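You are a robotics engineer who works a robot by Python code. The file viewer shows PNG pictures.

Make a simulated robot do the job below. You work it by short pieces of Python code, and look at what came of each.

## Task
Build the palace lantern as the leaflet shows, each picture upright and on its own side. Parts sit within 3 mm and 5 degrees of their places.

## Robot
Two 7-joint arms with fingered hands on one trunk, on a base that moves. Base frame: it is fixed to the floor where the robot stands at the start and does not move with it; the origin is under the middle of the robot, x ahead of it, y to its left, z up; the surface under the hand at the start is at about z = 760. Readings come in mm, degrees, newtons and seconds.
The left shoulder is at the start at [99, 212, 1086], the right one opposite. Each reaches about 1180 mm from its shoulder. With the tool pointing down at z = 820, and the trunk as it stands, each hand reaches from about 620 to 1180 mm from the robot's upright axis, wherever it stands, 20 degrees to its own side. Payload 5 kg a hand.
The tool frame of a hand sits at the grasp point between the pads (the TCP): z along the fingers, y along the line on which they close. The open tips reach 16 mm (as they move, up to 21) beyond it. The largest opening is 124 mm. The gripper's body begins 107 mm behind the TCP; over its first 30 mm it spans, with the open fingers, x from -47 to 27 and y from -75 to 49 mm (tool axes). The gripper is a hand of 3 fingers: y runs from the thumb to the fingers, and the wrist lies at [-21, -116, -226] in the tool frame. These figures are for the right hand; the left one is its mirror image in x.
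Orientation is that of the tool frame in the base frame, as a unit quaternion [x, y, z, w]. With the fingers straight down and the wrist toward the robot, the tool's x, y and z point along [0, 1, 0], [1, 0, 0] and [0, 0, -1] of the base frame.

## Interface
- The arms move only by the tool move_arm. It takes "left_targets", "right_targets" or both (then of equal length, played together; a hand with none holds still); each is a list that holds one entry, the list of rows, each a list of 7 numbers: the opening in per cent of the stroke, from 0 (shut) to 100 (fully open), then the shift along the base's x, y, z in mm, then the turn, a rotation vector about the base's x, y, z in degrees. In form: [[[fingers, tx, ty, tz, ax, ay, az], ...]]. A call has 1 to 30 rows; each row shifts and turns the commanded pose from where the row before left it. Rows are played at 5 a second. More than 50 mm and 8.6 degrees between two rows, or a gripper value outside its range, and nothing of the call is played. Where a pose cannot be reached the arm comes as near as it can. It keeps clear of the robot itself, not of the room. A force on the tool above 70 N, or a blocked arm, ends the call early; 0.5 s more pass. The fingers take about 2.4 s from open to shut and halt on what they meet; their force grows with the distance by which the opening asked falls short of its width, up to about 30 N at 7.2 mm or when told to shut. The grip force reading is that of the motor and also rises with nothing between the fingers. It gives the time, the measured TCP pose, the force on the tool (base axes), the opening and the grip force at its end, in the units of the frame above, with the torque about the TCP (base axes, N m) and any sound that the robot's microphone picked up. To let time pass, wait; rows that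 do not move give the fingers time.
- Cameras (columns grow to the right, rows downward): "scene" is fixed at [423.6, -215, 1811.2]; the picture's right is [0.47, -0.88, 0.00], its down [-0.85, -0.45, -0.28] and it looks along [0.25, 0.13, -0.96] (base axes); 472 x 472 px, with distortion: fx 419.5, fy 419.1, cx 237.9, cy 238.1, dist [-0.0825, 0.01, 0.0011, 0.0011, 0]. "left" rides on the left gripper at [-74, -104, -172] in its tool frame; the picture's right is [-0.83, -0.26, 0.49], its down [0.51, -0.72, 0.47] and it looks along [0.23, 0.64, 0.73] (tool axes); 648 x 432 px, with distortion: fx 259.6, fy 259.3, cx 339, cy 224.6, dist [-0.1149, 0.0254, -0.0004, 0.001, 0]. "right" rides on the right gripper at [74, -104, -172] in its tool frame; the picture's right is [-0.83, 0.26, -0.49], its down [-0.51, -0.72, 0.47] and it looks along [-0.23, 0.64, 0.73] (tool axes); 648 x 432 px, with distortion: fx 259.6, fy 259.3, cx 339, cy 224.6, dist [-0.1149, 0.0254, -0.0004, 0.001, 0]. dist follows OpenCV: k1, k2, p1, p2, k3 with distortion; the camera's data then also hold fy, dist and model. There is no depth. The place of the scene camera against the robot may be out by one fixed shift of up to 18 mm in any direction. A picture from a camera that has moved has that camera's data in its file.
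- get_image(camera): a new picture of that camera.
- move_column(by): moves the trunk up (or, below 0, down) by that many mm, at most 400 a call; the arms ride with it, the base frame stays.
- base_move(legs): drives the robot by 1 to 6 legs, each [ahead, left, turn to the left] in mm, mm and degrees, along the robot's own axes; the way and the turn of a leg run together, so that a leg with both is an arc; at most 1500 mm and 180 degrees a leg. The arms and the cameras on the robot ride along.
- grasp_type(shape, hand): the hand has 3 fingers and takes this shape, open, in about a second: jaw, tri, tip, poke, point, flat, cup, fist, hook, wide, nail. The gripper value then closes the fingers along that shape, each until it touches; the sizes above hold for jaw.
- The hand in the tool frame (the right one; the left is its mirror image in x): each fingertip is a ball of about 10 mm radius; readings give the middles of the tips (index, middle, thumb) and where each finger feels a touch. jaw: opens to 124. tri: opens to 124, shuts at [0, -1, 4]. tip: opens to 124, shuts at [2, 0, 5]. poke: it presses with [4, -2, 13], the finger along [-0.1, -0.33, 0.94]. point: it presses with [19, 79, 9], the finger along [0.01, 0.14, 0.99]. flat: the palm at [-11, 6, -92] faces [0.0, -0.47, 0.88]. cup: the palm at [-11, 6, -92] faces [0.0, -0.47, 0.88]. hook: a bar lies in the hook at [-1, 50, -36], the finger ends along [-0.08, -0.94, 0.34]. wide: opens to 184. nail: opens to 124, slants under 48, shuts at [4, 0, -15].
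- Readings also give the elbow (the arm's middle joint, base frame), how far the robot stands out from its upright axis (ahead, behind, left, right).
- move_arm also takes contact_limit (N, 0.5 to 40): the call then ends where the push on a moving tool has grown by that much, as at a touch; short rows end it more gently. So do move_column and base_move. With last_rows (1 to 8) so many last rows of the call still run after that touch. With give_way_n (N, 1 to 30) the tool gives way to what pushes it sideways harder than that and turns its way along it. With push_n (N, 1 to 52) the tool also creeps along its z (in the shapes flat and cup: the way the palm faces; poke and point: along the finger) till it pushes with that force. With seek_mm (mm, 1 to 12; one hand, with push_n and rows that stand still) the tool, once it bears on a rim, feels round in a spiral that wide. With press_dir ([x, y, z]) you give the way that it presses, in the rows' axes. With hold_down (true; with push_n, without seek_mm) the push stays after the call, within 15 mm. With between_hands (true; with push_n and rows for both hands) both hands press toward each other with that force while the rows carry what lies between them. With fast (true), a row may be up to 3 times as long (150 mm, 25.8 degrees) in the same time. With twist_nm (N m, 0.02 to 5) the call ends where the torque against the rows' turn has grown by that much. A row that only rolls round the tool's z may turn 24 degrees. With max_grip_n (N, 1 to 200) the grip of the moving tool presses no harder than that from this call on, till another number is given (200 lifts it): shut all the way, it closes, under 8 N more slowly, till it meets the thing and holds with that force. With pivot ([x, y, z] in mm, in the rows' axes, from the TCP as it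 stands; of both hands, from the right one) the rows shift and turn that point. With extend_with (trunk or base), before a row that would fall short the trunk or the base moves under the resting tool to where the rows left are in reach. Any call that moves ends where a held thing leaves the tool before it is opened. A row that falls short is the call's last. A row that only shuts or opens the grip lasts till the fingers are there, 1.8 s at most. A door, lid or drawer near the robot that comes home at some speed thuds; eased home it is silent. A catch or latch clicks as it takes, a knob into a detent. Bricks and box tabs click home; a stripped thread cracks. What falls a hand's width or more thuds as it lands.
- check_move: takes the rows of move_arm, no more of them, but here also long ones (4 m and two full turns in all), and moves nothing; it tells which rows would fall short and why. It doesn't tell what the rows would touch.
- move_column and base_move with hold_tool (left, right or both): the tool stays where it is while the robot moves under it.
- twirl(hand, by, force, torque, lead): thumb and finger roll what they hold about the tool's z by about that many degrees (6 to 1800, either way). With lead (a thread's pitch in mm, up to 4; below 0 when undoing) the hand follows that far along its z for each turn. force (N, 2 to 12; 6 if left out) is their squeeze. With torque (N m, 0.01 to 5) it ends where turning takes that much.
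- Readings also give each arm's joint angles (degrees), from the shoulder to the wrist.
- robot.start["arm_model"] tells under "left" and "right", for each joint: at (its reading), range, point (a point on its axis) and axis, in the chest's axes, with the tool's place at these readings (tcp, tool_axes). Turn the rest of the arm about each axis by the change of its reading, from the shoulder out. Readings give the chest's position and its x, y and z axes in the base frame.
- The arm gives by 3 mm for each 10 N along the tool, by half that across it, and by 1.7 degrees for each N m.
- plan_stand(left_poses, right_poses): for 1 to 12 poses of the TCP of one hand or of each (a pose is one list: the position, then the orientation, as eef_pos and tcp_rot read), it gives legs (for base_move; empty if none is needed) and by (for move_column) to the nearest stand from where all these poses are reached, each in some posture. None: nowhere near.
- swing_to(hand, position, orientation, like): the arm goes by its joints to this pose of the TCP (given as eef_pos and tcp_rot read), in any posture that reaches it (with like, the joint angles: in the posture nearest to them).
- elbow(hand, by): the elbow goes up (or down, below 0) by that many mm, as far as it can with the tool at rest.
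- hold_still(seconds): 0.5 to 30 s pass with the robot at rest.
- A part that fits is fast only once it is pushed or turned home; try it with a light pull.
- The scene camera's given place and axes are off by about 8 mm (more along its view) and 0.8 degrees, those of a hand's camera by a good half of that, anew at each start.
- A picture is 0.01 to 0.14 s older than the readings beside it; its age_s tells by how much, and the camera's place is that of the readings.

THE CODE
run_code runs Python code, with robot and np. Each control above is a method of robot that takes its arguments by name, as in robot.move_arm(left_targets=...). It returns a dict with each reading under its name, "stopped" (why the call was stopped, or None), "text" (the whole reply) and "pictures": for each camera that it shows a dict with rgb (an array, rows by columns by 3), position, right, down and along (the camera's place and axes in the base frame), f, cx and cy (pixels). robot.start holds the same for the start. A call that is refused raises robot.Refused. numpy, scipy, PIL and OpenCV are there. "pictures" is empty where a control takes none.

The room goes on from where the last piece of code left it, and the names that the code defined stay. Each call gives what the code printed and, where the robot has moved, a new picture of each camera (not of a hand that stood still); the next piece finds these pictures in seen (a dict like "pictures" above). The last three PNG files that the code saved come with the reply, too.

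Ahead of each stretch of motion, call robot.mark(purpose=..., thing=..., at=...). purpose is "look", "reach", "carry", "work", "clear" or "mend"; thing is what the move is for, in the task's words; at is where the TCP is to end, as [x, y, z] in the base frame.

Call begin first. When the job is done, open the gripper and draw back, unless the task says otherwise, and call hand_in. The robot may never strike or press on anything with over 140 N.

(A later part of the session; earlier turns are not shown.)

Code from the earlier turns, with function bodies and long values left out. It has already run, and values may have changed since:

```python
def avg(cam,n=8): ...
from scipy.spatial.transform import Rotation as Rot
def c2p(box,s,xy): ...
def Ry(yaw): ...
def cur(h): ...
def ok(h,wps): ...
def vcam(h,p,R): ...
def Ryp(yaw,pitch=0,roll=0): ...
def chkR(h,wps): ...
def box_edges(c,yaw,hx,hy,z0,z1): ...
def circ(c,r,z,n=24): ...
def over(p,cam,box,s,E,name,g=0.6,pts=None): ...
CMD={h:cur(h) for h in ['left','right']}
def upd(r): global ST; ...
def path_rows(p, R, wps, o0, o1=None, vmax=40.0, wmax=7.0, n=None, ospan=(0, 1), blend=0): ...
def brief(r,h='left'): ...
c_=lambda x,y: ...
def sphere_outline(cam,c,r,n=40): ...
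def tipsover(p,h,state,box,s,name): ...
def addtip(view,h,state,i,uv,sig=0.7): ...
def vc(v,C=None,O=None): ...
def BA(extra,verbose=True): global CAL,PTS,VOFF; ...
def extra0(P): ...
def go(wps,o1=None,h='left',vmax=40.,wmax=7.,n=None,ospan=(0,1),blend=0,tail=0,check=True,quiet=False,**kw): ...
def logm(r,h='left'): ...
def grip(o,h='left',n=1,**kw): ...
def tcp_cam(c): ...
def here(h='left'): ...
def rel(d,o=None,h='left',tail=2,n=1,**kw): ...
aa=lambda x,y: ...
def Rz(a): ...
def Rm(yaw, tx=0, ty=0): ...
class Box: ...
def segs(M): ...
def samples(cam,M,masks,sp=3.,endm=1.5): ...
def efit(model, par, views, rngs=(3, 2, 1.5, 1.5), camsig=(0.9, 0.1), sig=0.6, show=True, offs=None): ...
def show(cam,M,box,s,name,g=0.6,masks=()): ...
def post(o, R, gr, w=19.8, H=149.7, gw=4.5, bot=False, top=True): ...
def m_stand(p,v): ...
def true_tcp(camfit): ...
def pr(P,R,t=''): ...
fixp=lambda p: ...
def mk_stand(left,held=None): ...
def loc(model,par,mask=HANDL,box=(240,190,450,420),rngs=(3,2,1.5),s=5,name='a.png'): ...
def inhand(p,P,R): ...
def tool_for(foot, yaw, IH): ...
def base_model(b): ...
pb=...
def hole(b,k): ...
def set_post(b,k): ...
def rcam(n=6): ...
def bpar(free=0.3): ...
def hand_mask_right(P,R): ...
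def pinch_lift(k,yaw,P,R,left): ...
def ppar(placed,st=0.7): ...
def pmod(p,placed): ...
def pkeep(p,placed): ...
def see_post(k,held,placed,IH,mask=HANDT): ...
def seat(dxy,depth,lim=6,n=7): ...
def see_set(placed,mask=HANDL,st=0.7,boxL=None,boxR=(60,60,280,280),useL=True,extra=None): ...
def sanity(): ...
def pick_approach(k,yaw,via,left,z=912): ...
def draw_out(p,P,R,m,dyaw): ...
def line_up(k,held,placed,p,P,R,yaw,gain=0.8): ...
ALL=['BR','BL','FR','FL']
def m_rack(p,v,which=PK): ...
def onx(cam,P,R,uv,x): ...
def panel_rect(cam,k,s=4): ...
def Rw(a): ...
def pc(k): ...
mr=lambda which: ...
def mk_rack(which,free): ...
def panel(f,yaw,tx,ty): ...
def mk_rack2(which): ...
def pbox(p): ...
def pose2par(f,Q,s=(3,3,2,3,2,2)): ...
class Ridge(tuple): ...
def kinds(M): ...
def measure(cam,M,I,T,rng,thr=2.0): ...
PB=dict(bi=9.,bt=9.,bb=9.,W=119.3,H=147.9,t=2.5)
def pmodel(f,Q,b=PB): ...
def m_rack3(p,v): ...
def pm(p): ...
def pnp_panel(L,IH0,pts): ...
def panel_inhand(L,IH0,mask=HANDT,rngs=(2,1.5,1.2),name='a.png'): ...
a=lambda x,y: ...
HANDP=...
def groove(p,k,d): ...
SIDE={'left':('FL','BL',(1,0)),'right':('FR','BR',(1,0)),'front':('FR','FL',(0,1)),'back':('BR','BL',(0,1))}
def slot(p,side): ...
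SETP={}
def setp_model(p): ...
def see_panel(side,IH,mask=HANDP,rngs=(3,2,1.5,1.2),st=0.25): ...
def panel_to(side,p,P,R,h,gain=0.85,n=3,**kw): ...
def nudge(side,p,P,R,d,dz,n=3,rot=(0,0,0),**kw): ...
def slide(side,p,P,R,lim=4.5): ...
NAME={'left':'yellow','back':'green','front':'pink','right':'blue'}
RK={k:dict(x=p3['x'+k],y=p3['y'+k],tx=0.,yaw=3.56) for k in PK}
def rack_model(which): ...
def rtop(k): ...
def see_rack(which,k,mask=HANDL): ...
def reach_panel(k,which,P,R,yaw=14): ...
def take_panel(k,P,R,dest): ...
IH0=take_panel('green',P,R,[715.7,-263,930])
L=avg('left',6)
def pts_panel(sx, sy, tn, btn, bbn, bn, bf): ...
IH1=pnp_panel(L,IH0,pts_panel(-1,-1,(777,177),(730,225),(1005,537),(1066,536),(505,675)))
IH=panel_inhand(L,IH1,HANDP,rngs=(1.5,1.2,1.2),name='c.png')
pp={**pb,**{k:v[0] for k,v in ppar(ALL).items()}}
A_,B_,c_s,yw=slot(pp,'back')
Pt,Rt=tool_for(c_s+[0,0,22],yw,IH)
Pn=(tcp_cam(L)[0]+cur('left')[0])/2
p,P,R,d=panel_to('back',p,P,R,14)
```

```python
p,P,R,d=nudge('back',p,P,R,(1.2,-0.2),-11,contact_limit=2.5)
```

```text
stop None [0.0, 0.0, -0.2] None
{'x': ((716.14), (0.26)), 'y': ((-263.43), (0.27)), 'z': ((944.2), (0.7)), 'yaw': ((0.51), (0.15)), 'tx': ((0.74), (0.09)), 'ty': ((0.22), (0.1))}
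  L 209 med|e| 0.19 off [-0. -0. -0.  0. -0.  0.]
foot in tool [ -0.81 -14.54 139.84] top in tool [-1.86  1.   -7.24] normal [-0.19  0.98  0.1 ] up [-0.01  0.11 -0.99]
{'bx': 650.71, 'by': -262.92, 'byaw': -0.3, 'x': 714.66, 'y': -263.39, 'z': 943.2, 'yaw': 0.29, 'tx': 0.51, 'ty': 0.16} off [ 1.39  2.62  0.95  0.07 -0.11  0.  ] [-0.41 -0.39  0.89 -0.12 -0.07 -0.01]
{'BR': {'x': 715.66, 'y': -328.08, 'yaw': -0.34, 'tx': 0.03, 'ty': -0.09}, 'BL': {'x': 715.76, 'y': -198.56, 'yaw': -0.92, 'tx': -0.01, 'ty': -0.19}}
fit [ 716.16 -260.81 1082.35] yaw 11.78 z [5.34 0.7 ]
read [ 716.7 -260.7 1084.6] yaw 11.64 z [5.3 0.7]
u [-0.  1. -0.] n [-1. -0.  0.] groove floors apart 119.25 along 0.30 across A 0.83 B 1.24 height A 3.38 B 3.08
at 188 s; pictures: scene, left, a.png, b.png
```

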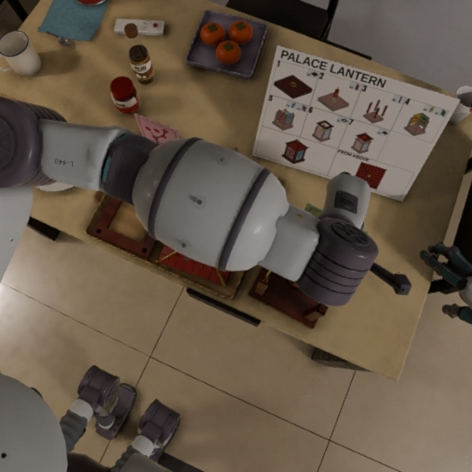

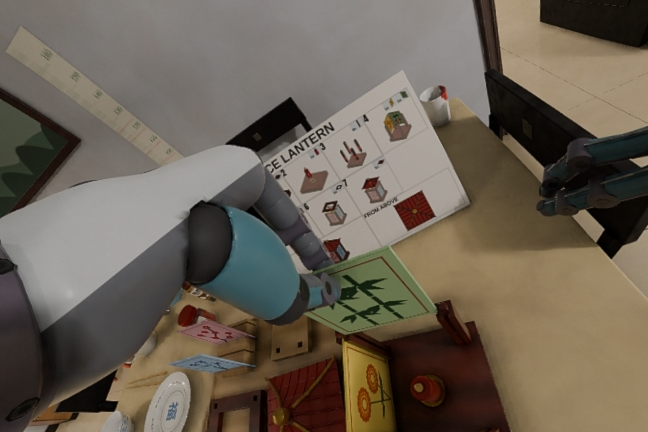

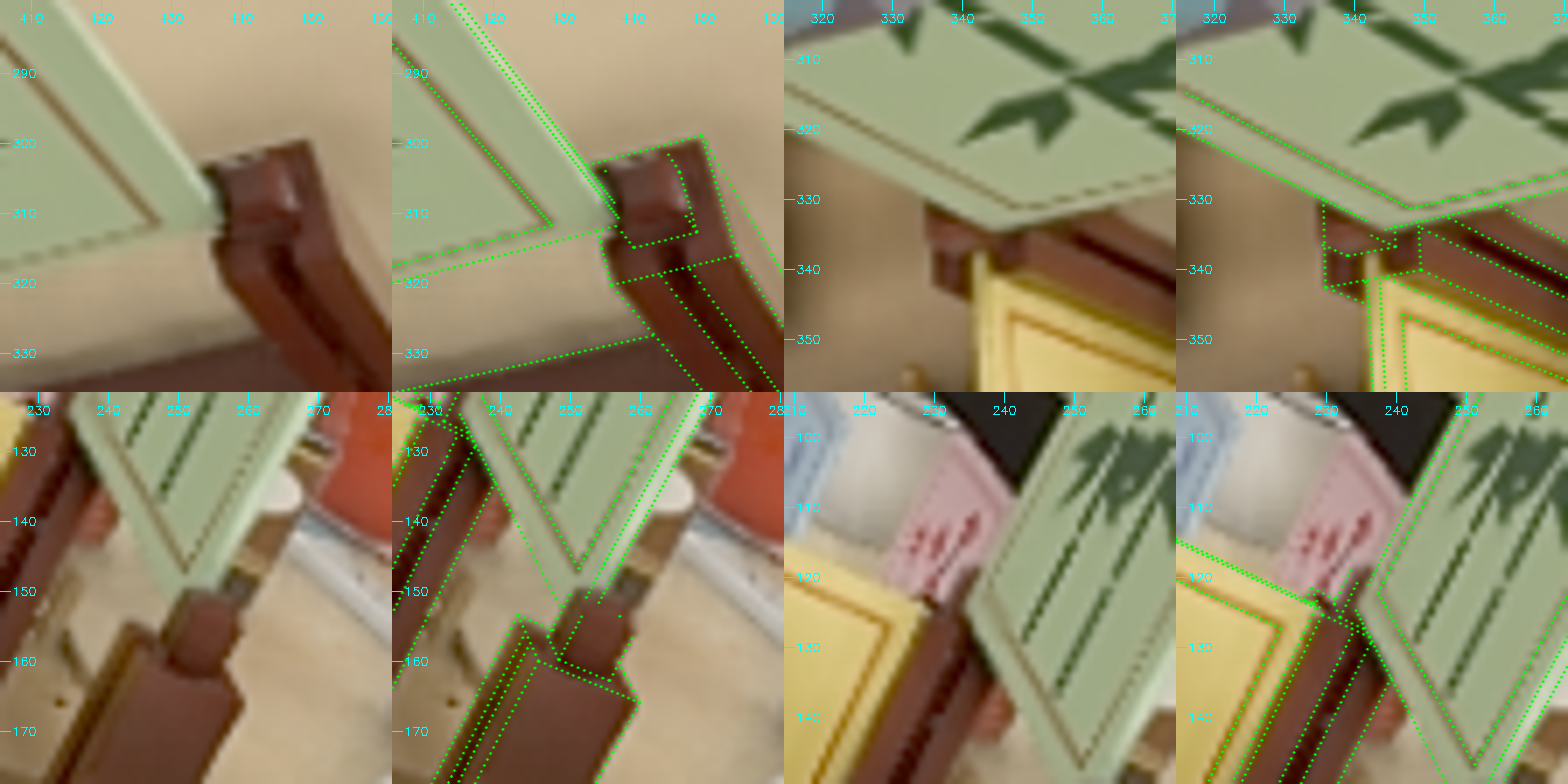

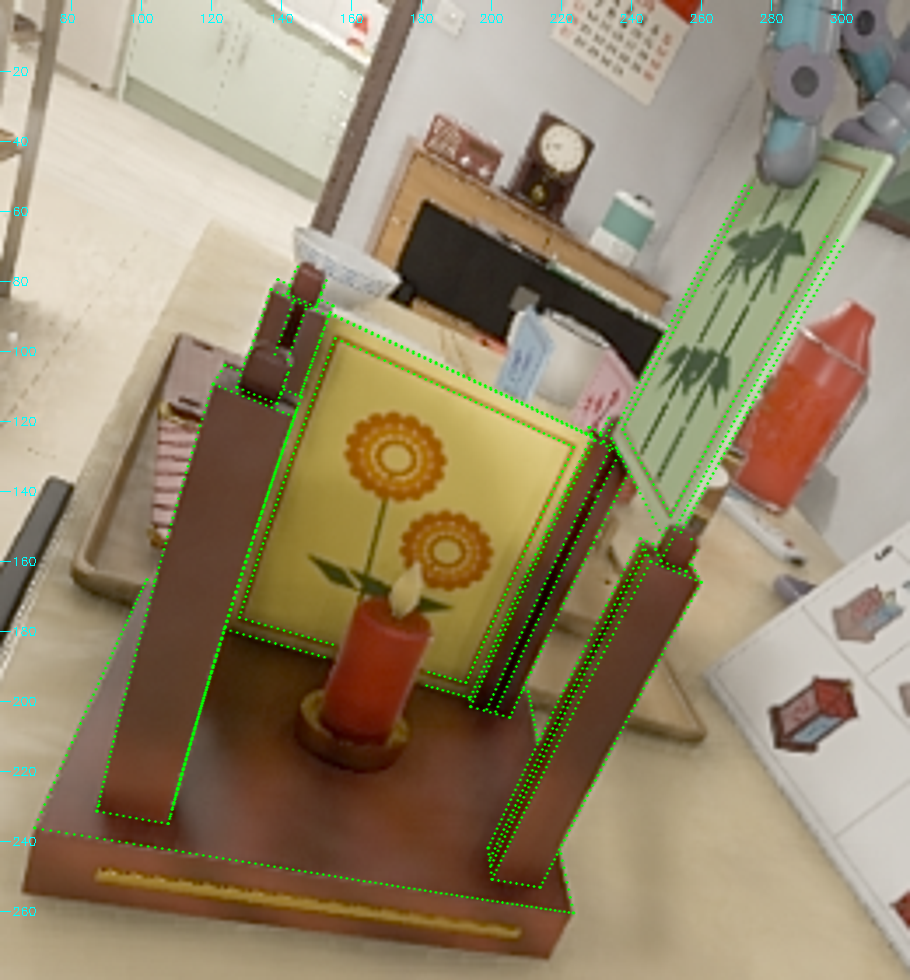

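```python
p,P,R,d=nudge('back',p,P,R,(1.0,0),-8,n=5,rot=(0,0,-0.2),contact_limit=2)
```

```text
stop None [-0.5, -0.1, 0.2] None
{'x': ((716.35), (0.26)), 'y': ((-265.01), (0.28)), 'z': ((937.6), (0.7)), 'yaw': ((-0.01), (0.15)), 'tx': ((0.68), (0.09)), 'ty': ((-0.02), (0.1))}
  L 210 med|e| 0.20 off [-0. -0. -0.  0. -0.  0.]
foot in tool [ -0.52 -14.38 140.  ] top in tool [-1.92  1.08 -7.08] normal [-0.19  0.98  0.1 ] up [-0.01  0.1  -0.99]
{'bx': 650.71, 'by': -262.94, 'byaw': -0.33, 'x': 715.25, 'y': -264.27, 'z': 936.57, 'yaw': -0.14, 'tx': 0.46, 'ty': -0.04} off [ 0.64  2.54  1.29  0.07 -0.12 -0.03] [-0.46 -0.28  0.8  -0.08 -0.05 -0.01]
{'BR': {'x': 715.67, 'y': -328.17, 'yaw': -0.42, 'tx': -0.01, 'ty': -0.15}, 'BL': {'x': 715.73, 'y': -198.67, 'yaw': -0.87, 'tx': -0.05, 'ty': -0.25}}
fit [ 716.44 -262.19 1076.1 ] yaw 11.25 z [5.42 0.72]
read [ 717.2 -262.5 1077.7] yaw 11.23 z [5.23 0.59]
u [-0.  1. -0.] n [-1. -0.  0.] groove floors apart 119.25 along -0.32 across A 0.60 B 0.09 height A -3.46 B -3.32
at 190 s; pictures: scene, left, a.png, b.png
```

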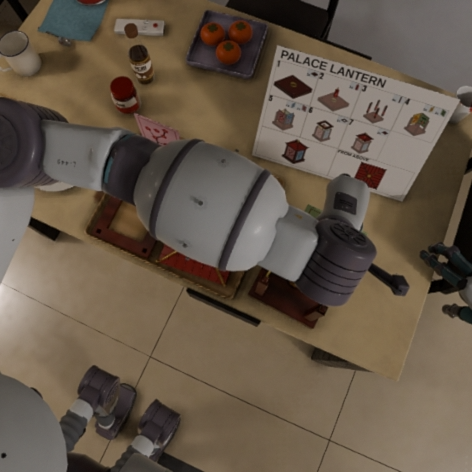

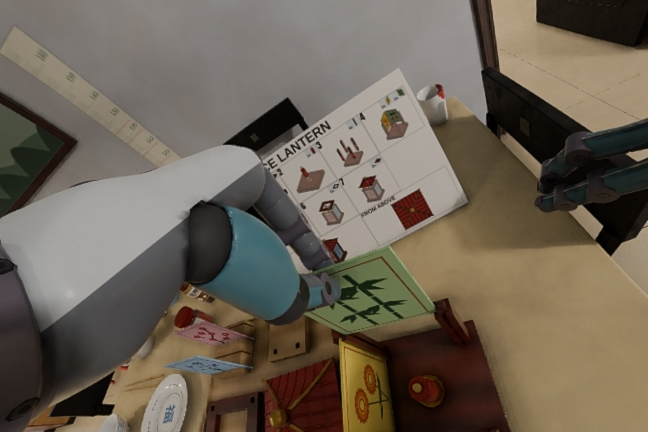

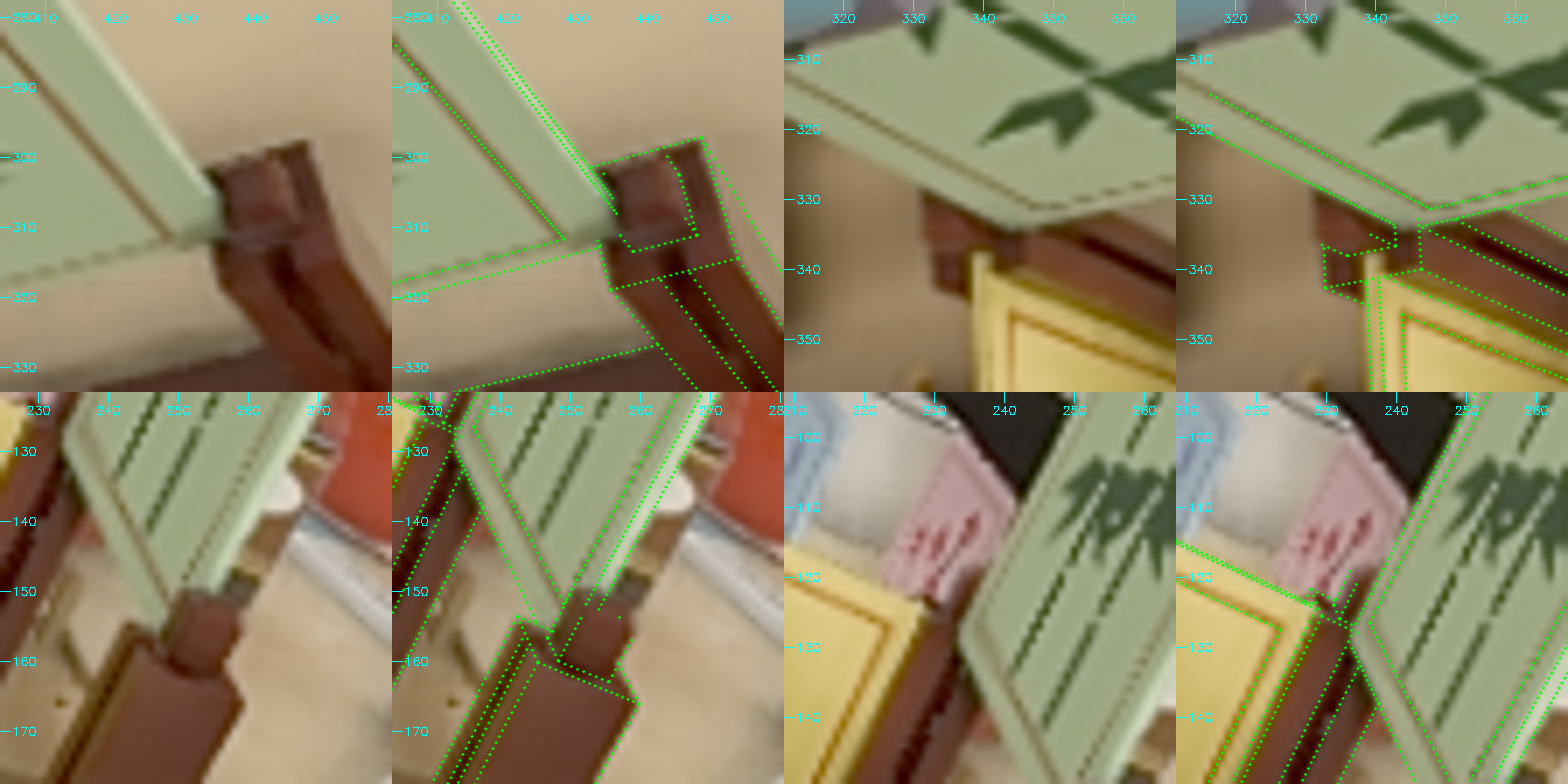

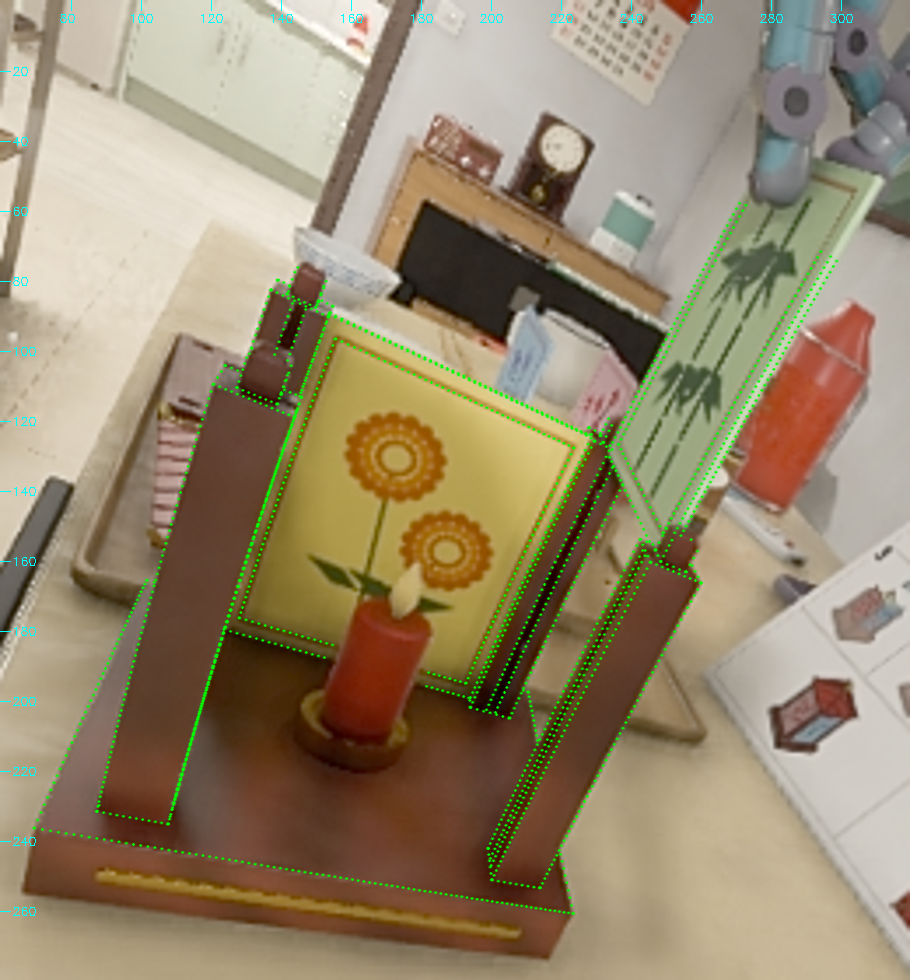

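```python
IH=slide('back',p,P,R)
p,P,R,d=see_panel('back',IH)
```

```text
left t 197.0 stop: stopped in row 27 (left hand): the force on the tool changed by as much as was asked; the commanded pose now lies on the row's line, as far along as the tool got pos [ 715.4 -260.9  931.9] yaw 11.49 zaxis [5.87 0.67] F [-0.3, 0.9, -0.2] T [0.01, -0.04, 0.01] w 0.0 g 14.0
    left_mean force : [1.02, 1.49, 3.36]
    left_touch : [[-4.1, 0.1, 5.1], None, [-2.7, -3.3, 4.5]]
    right_mean force : [-0.26, 0.19, -0.34]
    left joints allow a turn about the tool's z of : [240.0, -90.0]
    stopped in row 27 (left hand) : the force on the tool changed by as much as was asked; the commanded pose now lies on the row's line, as far along as the tool got
    tips [[-4.6, 7.3, 6.5], [12.5, -2.6, -70.5], [-0.5, -11.2, 2.5]] elbow [555.4, 167.9, 1223.6] J [144.5, -0.8, -100.7, 94.7, 66.0, -89.9, 108.1]
{'x': ((716.63), (0.32)), 'y': ((-264.9), (0.4)), 'z': ((789.19), (0.88)), 'yaw': ((-0.47), (0.19)), 'tx': ((0.31), (0.12)), 'ty': ((0.19), (0.16))}
  L 178 med|e| 0.25 off [-0. -0. -0.  0. -0.  0.]
foot in tool [ -1.88 -15.21 140.19] top in tool [-2.91  0.78 -6.84] normal [-0.21  0.97  0.11] up [-0.01  0.11 -0.99]
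{'bx': 650.56, 'by': -262.76, 'byaw': -0.19, 'x': 715.77, 'y': -263.71, 'z': 789.33, 'yaw': -0.05, 'tx': 0.14, 'ty': -0.18} off [-0.22  1.02 -0.22 -0.04 -0.08 -0.01] [-0.8  -0.72  0.7  -0.11 -0.02 -0.04]
{'BR': {'x': 715.51, 'y': -328.39, 'yaw': 0.03, 'tx': -0.17, 'ty': -0.36}, 'BL': {'x': 715.86, 'y': -198.83, 'yaw': -1.51, 'tx': -0.09, 'ty': -0.29}}
fit [ 715.78 -260.88  929.99] yaw 11.51 z [5.84 0.71]
read [ 715.4 -260.9  931.9] yaw 11.49 z [5.87 0.67]
u [ 0.  1. -0.] n [-1.  0.  0.] groove floors apart 119.74 along 0.85 across A -0.65 B -0.38 height A -150.87 B -150.42
at 197 s; pictures: scene, left, a.png, b.png
```

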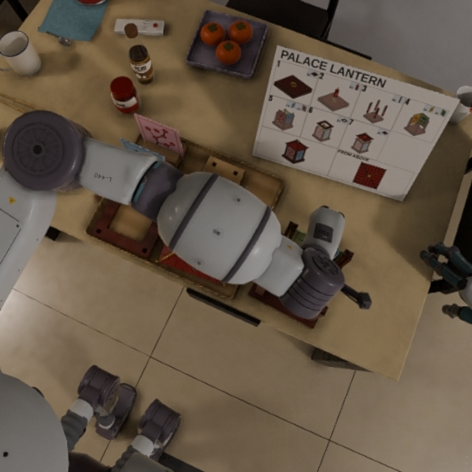

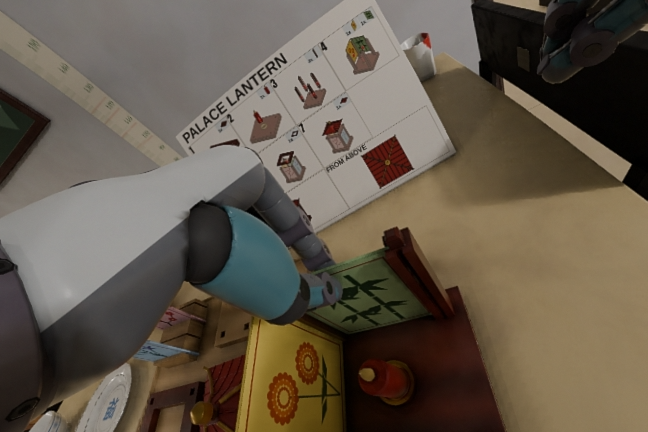

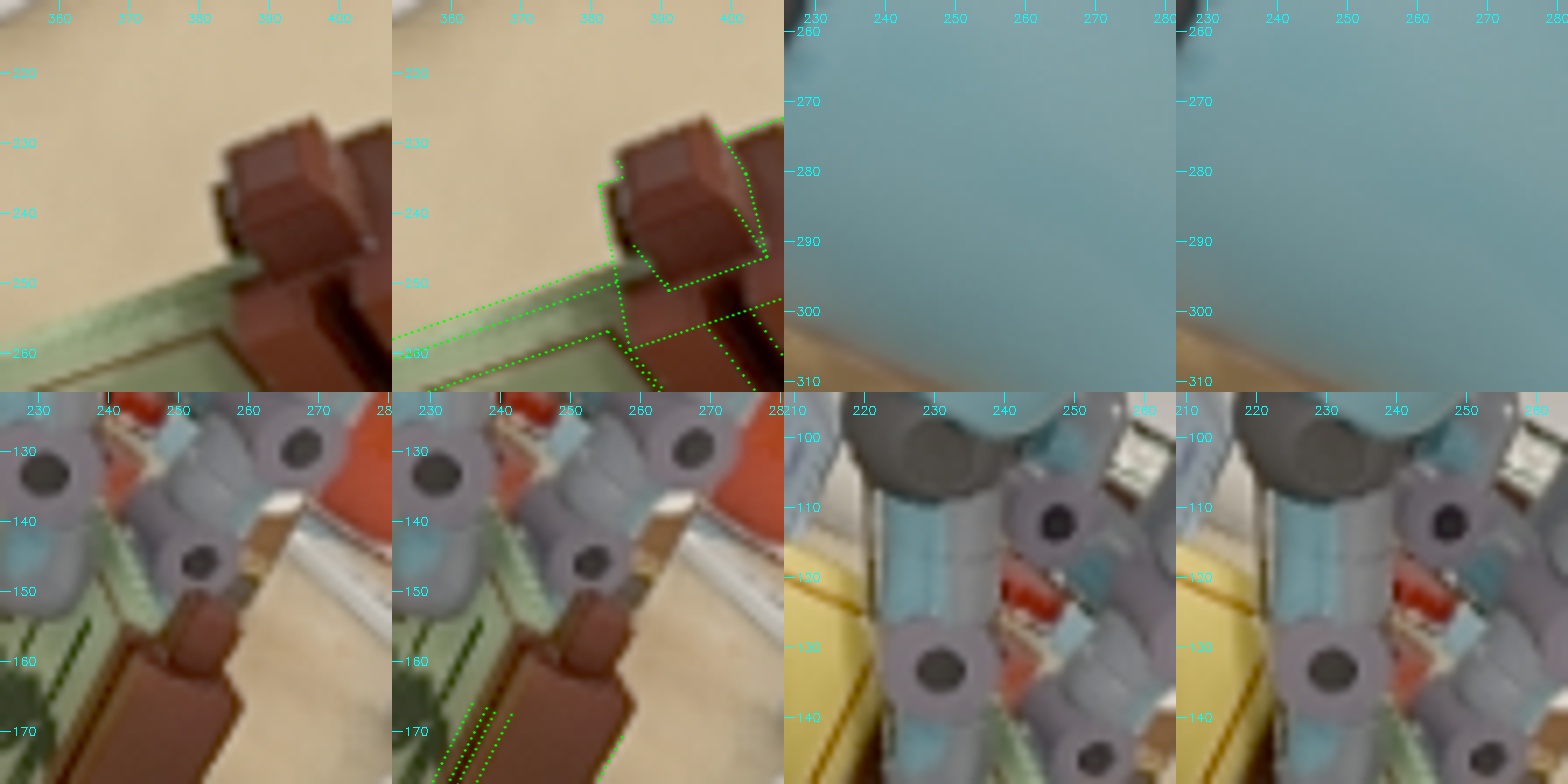

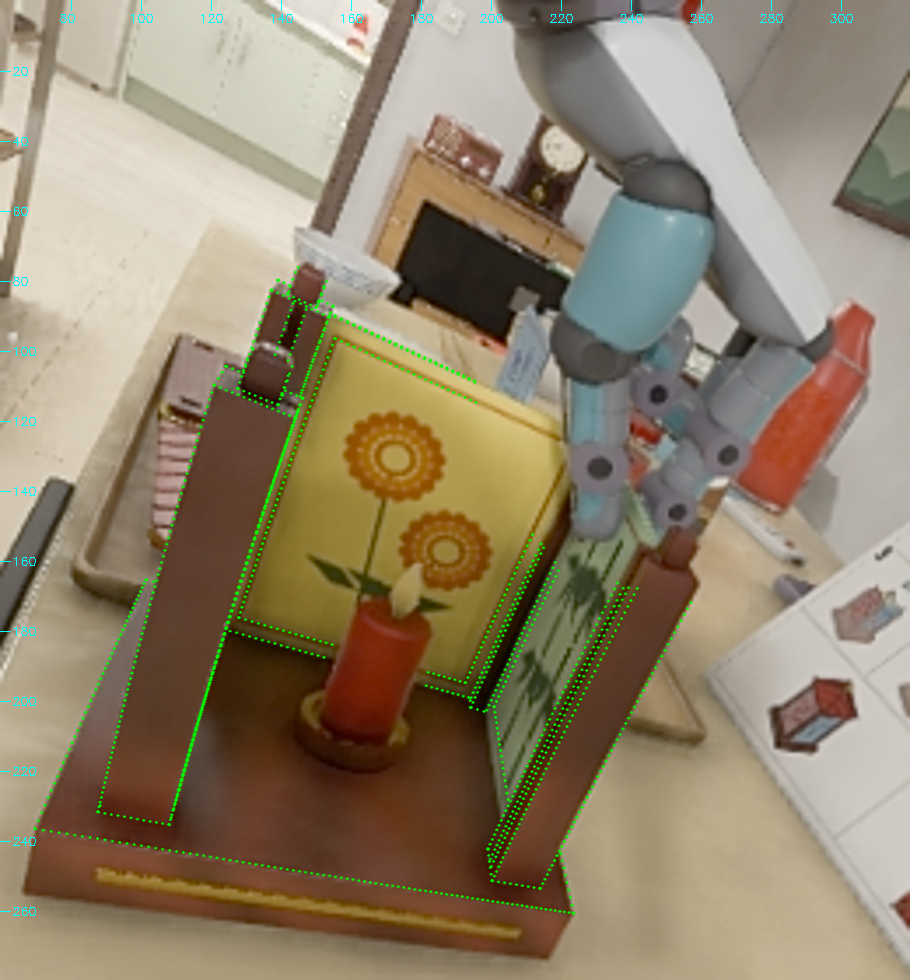

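```python
print(RK)
robot.mark(purpose='clear',thing='green panel',at=(P+[0,0,45]).tolist())
SETP['back']=1
grip(14,n=2)
P,R=reach_panel('blue',['blue','pink'],P,R)
```

```text
{'blue': {'x': np.float64(738.4021645879918), 'y': np.float64(196.91115270542525), 'tx': np.float64(-1.0254707286933482), 'yaw': 3.56}, 'yellow': {'x': np.float64(771.9441761928605), 'y': np.float64(199.13820103437092), 'tx': 0.0, 'yaw': 3.56}, 'pink': {'x': np.float64(805.4093489807216), 'y': np.float64(201.08553875019763), 'tx': np.float64(0.7416389358236222), 'yaw': 3.56}, 'green': {'x': np.float64(839.7933448503346), 'y': np.float64(203.34329154464106), 'tx': np.float64(0.03225156507215184), 'yaw': 3.56}}
left t 198.9 stop: None pos [ 715.5 -261.   931.6] yaw 11.49 zaxis [5.71 0.65] F [0.7, -0.2, -0.2] T [0.0, 0.0, 0.02] w 20.8 g 0.0
    left_mean force : [0.24, 0.28, 0.47]
    right_mean force : [-0.04, -0.12, -0.01]
    left joints allow a turn about the tool's z of : [240.0, -90.0]
    tips [[-2.8, 18.8, 5.6], [11.8, -4.5, -56.7], [0.0, -19.6, 3.4]] elbow [555.4, 167.9, 1223.6] J [144.5, -0.8, -100.7, 94.6, 66.0, -89.9, 108.1]
[-0.15 -1.03  2.87]
[-0.46 -0.39  1.96]
{'xblue': ((738.32), (0.34)), 'yblue': ((196.83), (0.23)), 'txblue': ((-1.13), (0.18)), 'xpink': ((805.47), (0.34)), 'ypink': ((201.17), (0.23)), 'txpink': ((1.12), (0.24))}
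  L 227 med|e| 0.14 off [ 0.22  0.12  0.41  0.01 -0.04  0.07]
fit [737.43 198.48 939.94] yaw 13.82 z [ 0.43 -0.02]
cam [737.26 198.32 940.28] yaw 13.86 z [ 0.43 -0.1 ]
read [737.3 199.1 940.2] yaw 13.81 z [ 0.36 -0.28]
blue top in tool [-1.24 -2.58 23.65]
left t 206.1 stop: None pos [736.6 199.8 906.7] yaw 13.81 zaxis [ 0.02 -0.16] F [0.3, -0.9, -0.9] T [-0.02, -0.01, 0.01] w 14.1 g 0.1
    left joints allow a turn about the tool's z of : [240.0, -100.0]
    tips [[-3.2, 16.7, 4.5], [13.3, -4.4, -57.1], [0.0, -16.9, 3.3]] elbow [399.3, 578.1, 1172.5] J [144.7, 53.5, -105.2, 120.2, 62.1, -78.6, 84.4]
    cmd [737.38 199.   907.27] mount [ -72.69 -103.48 -172.36]
{'xblue': ((738.23), (0.35)), 'yblue': ((196.85), (0.23)), 'txblue': ((-1.04), (0.18)), 'xpink': ((805.55), (0.36)), 'ypink': ((201.18), (0.23)), 'txpink': ((1.06), (0.26))}
  L 262 med|e| 0.15 off [ 0.28 -0.19 -0.14  0.   -0.05  0.06]
fit [737.74 199.87 907.24] yaw 13.85 z [0.2  0.05]
cam [737.66 200.04 907.06] yaw 13.86 z [ 0.2  -0.02]
read [736.6 199.8 906.7] yaw 13.81 z [ 0.02 -0.16]
blue top in tool [-2.57 -2.87 -9.04]
at 206 s; pictures: scene, left, a.png
```

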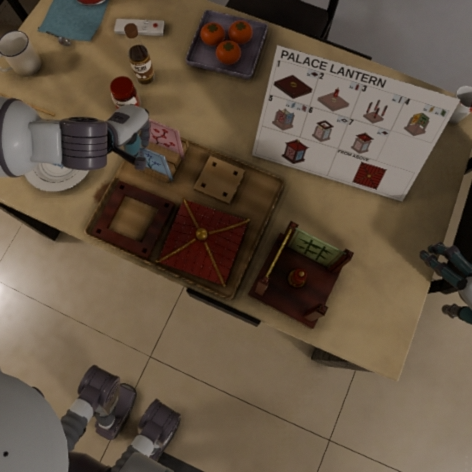

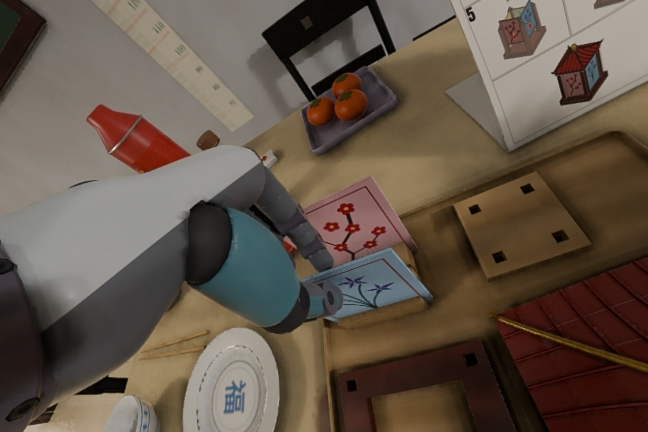

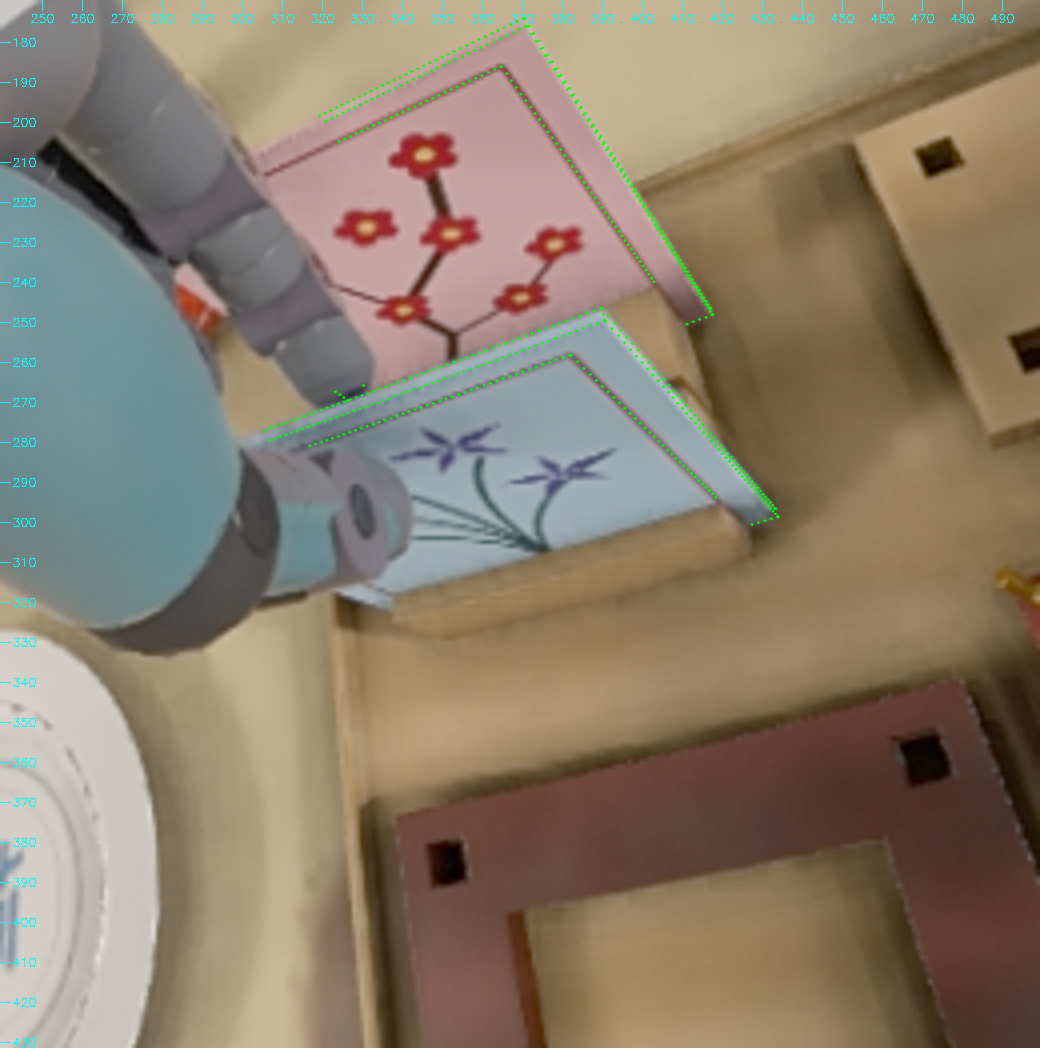

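```python
LFR=avg('left',8); SFR=avg('scene',10)
IH0=take_panel('blue',P,R,[650.5,-328,930.7])
L=avg('left',8); LB=L
IH=panel_inhand(L,IH0,HANDP,rngs=(8,6,4,3,2,1.5))
```

```text
left t 207.8 stop: None pos [736.8 199.5 906.4] yaw 13.81 zaxis [ 0.11 -0.23] F [0.8, 0.7, -0.3] T [-0.01, -0.01, -0.02] w 0.1 g 13.7
    left_mean force : [0.13, 0.16, 0.15]
    left_touch : [[-2.1, 1.1, 4.6], None, [-1.2, -1.5, 2.9]]
    right_mean force : [0.12, 0.08, 0.03]
    left joints allow a turn about the tool's z of : [240.0, -100.0]
    tips [[-4.1, 7.1, 5.1], [13.3, -3.9, -65.9], [0.8, -10.9, 3.6]] elbow [399.3, 578.1, 1172.5] J [144.7, 53.5, -105.2, 120.2, 62.0, -78.6, 84.4]
left t 210.2 stop: None pos [737.1 198.1 948.6] yaw 14.95 zaxis [ 0.18 -0.14] F [-0.5, 0.0, 0.6] T [0.0, -0.01, -0.01] w 0.1 g 13.8
    left_touch : [[-2.2, 1.8, 5.0], None, [-2.4, -2.1, 3.1]]
    left joints allow a turn about the tool's z of : [230.0, -120.0]
    tips [[-4.1, 7.1, 5.1], [12.9, -3.0, -70.9], [0.8, -10.9, 3.6]] elbow [399.0, 573.8, 1183.3] J [147.1, 53.1, -103.1, 119.3, 65.6, -81.3, 83.3]
    cmd [737.74 199.87 949.24] mount [ -72.56 -102.76 -172.02]
{'x': ((729.42), (0.18)), 'y': ((195.67), (0.26)), 'z': ((939.84), (0.75)), 'yaw': ((1.27), (0.13)), 'tx': ((4.81), (0.1)), 'ty': ((0.97), (0.1))}
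  L 203 med|e| 0.12 off [-0. -0.  0.  0. -0. -0.]
foot in tool [ -1.86 -11.96 139.25] top in tool [-3.13  1.19 -8.06] normal [-0.23  0.97  0.09] up [-0.01  0.09 -1.  ]
at 212 s; pictures: scene, left, a.png
```

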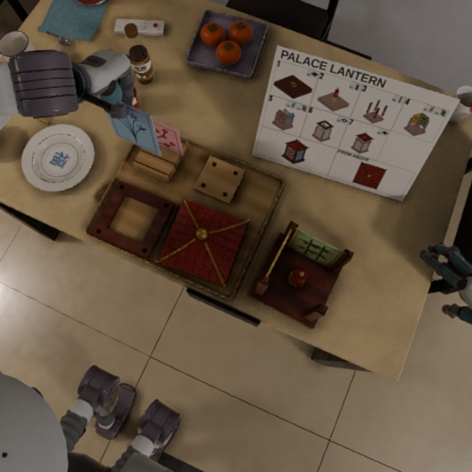

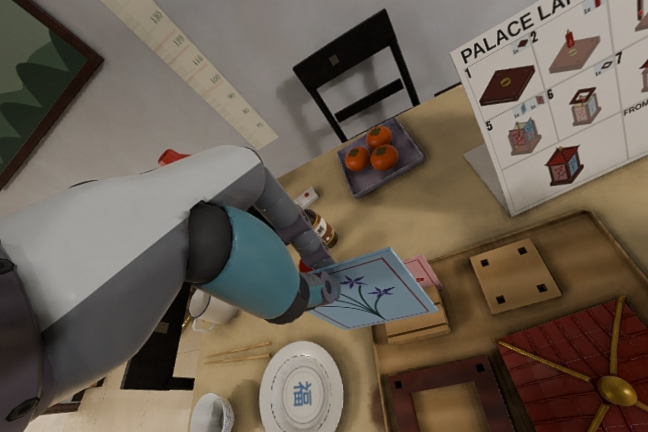

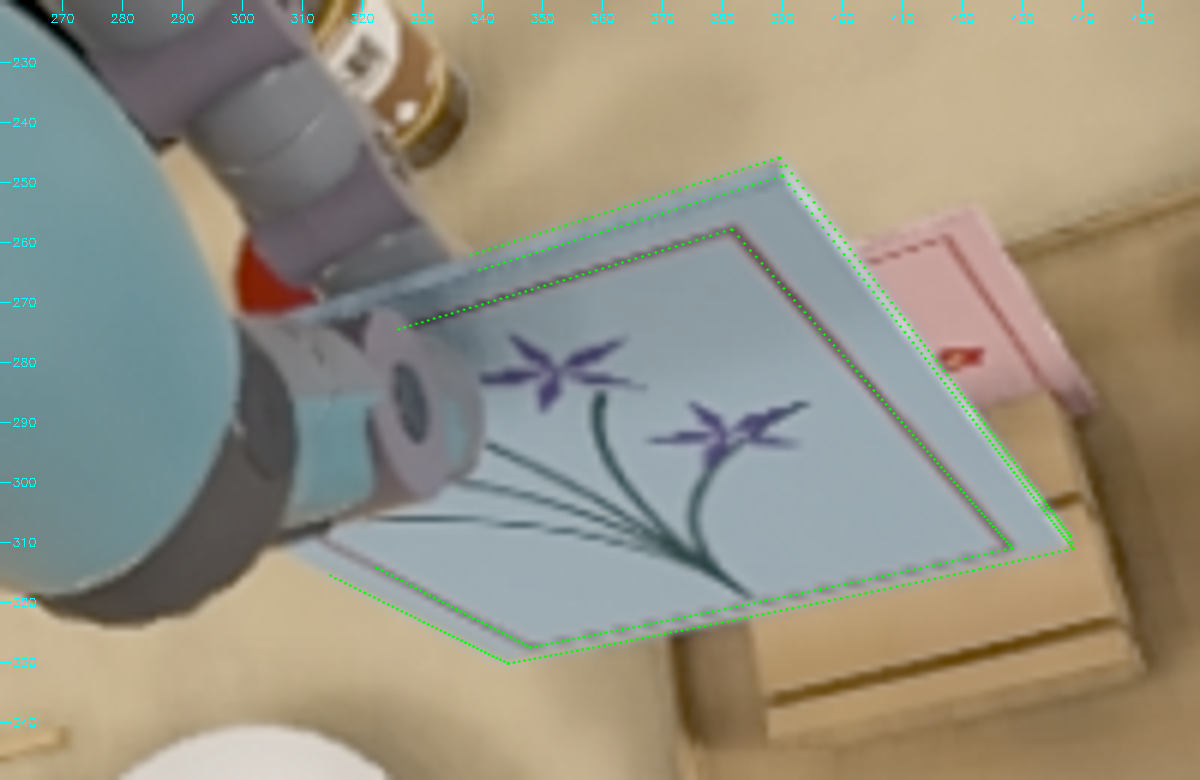

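```python
pp={**pb,**{k:v[0] for k,v in ppar(ALL).items()}}
print(SIDE,NAME)
A,B,c,yw=slot(pp,'right'); print(A,B,c,yw)
yw=yw+180*np.round((-90-yw)/180)
Pt,Rt=tool_for(c+[0,0,22],yw,IH); pr(Pt,Rt,'target')
P,R=here(); pr(P,R); print(CMD['left'][0])
def slerp(R0,R1,s): return Rot.from_rotvec(s*(R1*R0.inv()).as_rotvec())*R0
wps=[(np.r_[P[:2]+0.25*(Pt-P)[:2],1122],slerp(R,Rt,0.25)),(Pt+[0,25,20],slerp(R,Rt,0.95)),(Pt,Rt)]
rows=path_rows(*CMD['left'],wps,0,0,40,7,None,(0,1),0.7); print(len(rows))
print(robot.check_move(left_targets=[rows])['text'])
```

```text
{'left': ('FL', 'BL', (1, 0)), 'right': ('FR', 'BR', (1, 0)), 'front': ('FR', 'FL', (0, 1)), 'back': ('BR', 'BL', (0, 1))} {'left': 'yellow', 'back': 'green', 'front': 'pink', 'right': 'blue'}
[ 593.5  -327.58  939.98] [ 707.57 -329.33  939.95] [ 650.54 -328.46  939.96] -90.87615566733872
target [ 653.42 -327.33 1101.71] yaw -77.25 z [ 0.64 -5.08]
 [ 739.9   200.86 1079.13] yaw 14.88 z [ 0.25 -0.14]
[ 737.74  199.87 1079.24]
16
every row is in reach
left fingertips at the last pose, as now bent (base frame): [[650.0, -336.0, 1098.0], [665.0, -316.0, 1172.0], [650.0, -319.0, 1098.0]]
at 212 s; pictures: scene
```

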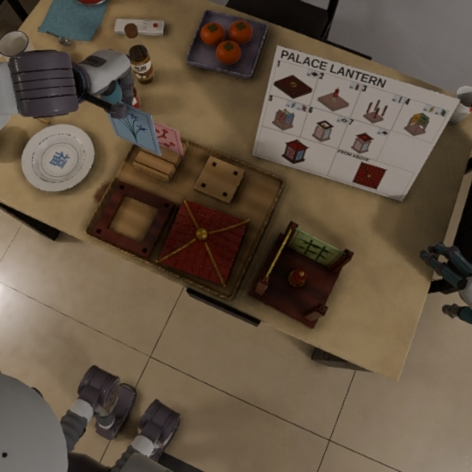

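```python
LB2=L
r=go(wps,vmax=32,wmax=5.5,blend=0.7,tail=1)
p,P,R,d=see_panel('right',IH)
```

```text
left t 216.4 stop: None pos [ 653.6 -328.  1104.8] yaw -76.99 zaxis [ 0.7 -5.1] F [-0.4, 0.2, 0.2] T [-0.04, -0.01, 0.01] w 0.1 g 14.1
    left_touch : [[-3.7, 0.8, 5.0], None, [-2.9, -2.1, 3.5]]
    left joints allow a turn about the tool's z of : [100.0, -160.0]
    tips [[-4.5, 7.2, 5.0], [12.9, -3.0, -70.9], [-0.5, -9.9, 3.7]] elbow [564.9, 231.1, 1197.9] J [139.3, 6.2, -77.1, 86.8, 98.0, -62.8, 7.4]
    cmd [ 653.42 -327.33 1101.71] mount [ -71.51 -105.39 -172.55]
{'x': ((650.96), (0.28)), 'y': ((-326.76), (0.27)), 'z': ((965.18), (0.79)), 'yaw': ((-90.3), (0.15)), 'tx': ((-0.03), (0.1)), 'ty': ((-0.27), (0.11))}
  L 208 med|e| 0.25 off [ 0.  0.  0.  0. -0. -0.]
foot in tool [ -2.   -12.93 138.98] top in tool [-3.46  1.01 -8.25] normal [-0.23  0.97  0.09] up [-0.01  0.09 -1.  ]
{'bx': 650.58, 'by': -262.97, 'byaw': -0.18, 'x': 649.7, 'y': -327.12, 'z': 963.02, 'yaw': -90.17, 'tx': -0.17, 'ty': -0.11} off [ 2.57  0.88  0.99  0.05 -0.05 -0.07] [-0.54 -0.06 -0.09 -0.01  0.03  0.05]
{'FR': {'x': 586.05, 'y': -327.42, 'yaw': -0.64, 'tx': -0.1, 'ty': 0.04}, 'BR': {'x': 715.6, 'y': -328.26, 'yaw': 0.34, 'tx': 0.01, 'ty': -0.07}}
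fit [ 652.66 -326.48 1102.44] yaw -76.90 z [ 0.7 -5.2]
read [ 653.6 -328.  1104.8] yaw -76.99 z [ 0.7 -5.1]
u [ 1.   -0.01 -0.  ] n [0.01 1.   0.  ] groove floors apart 119.83 along -1.02 across A 0.44 B 1.21 height A 22.85 B 23.22
at 216 s; pictures: scene, left, a.png, b.png
```

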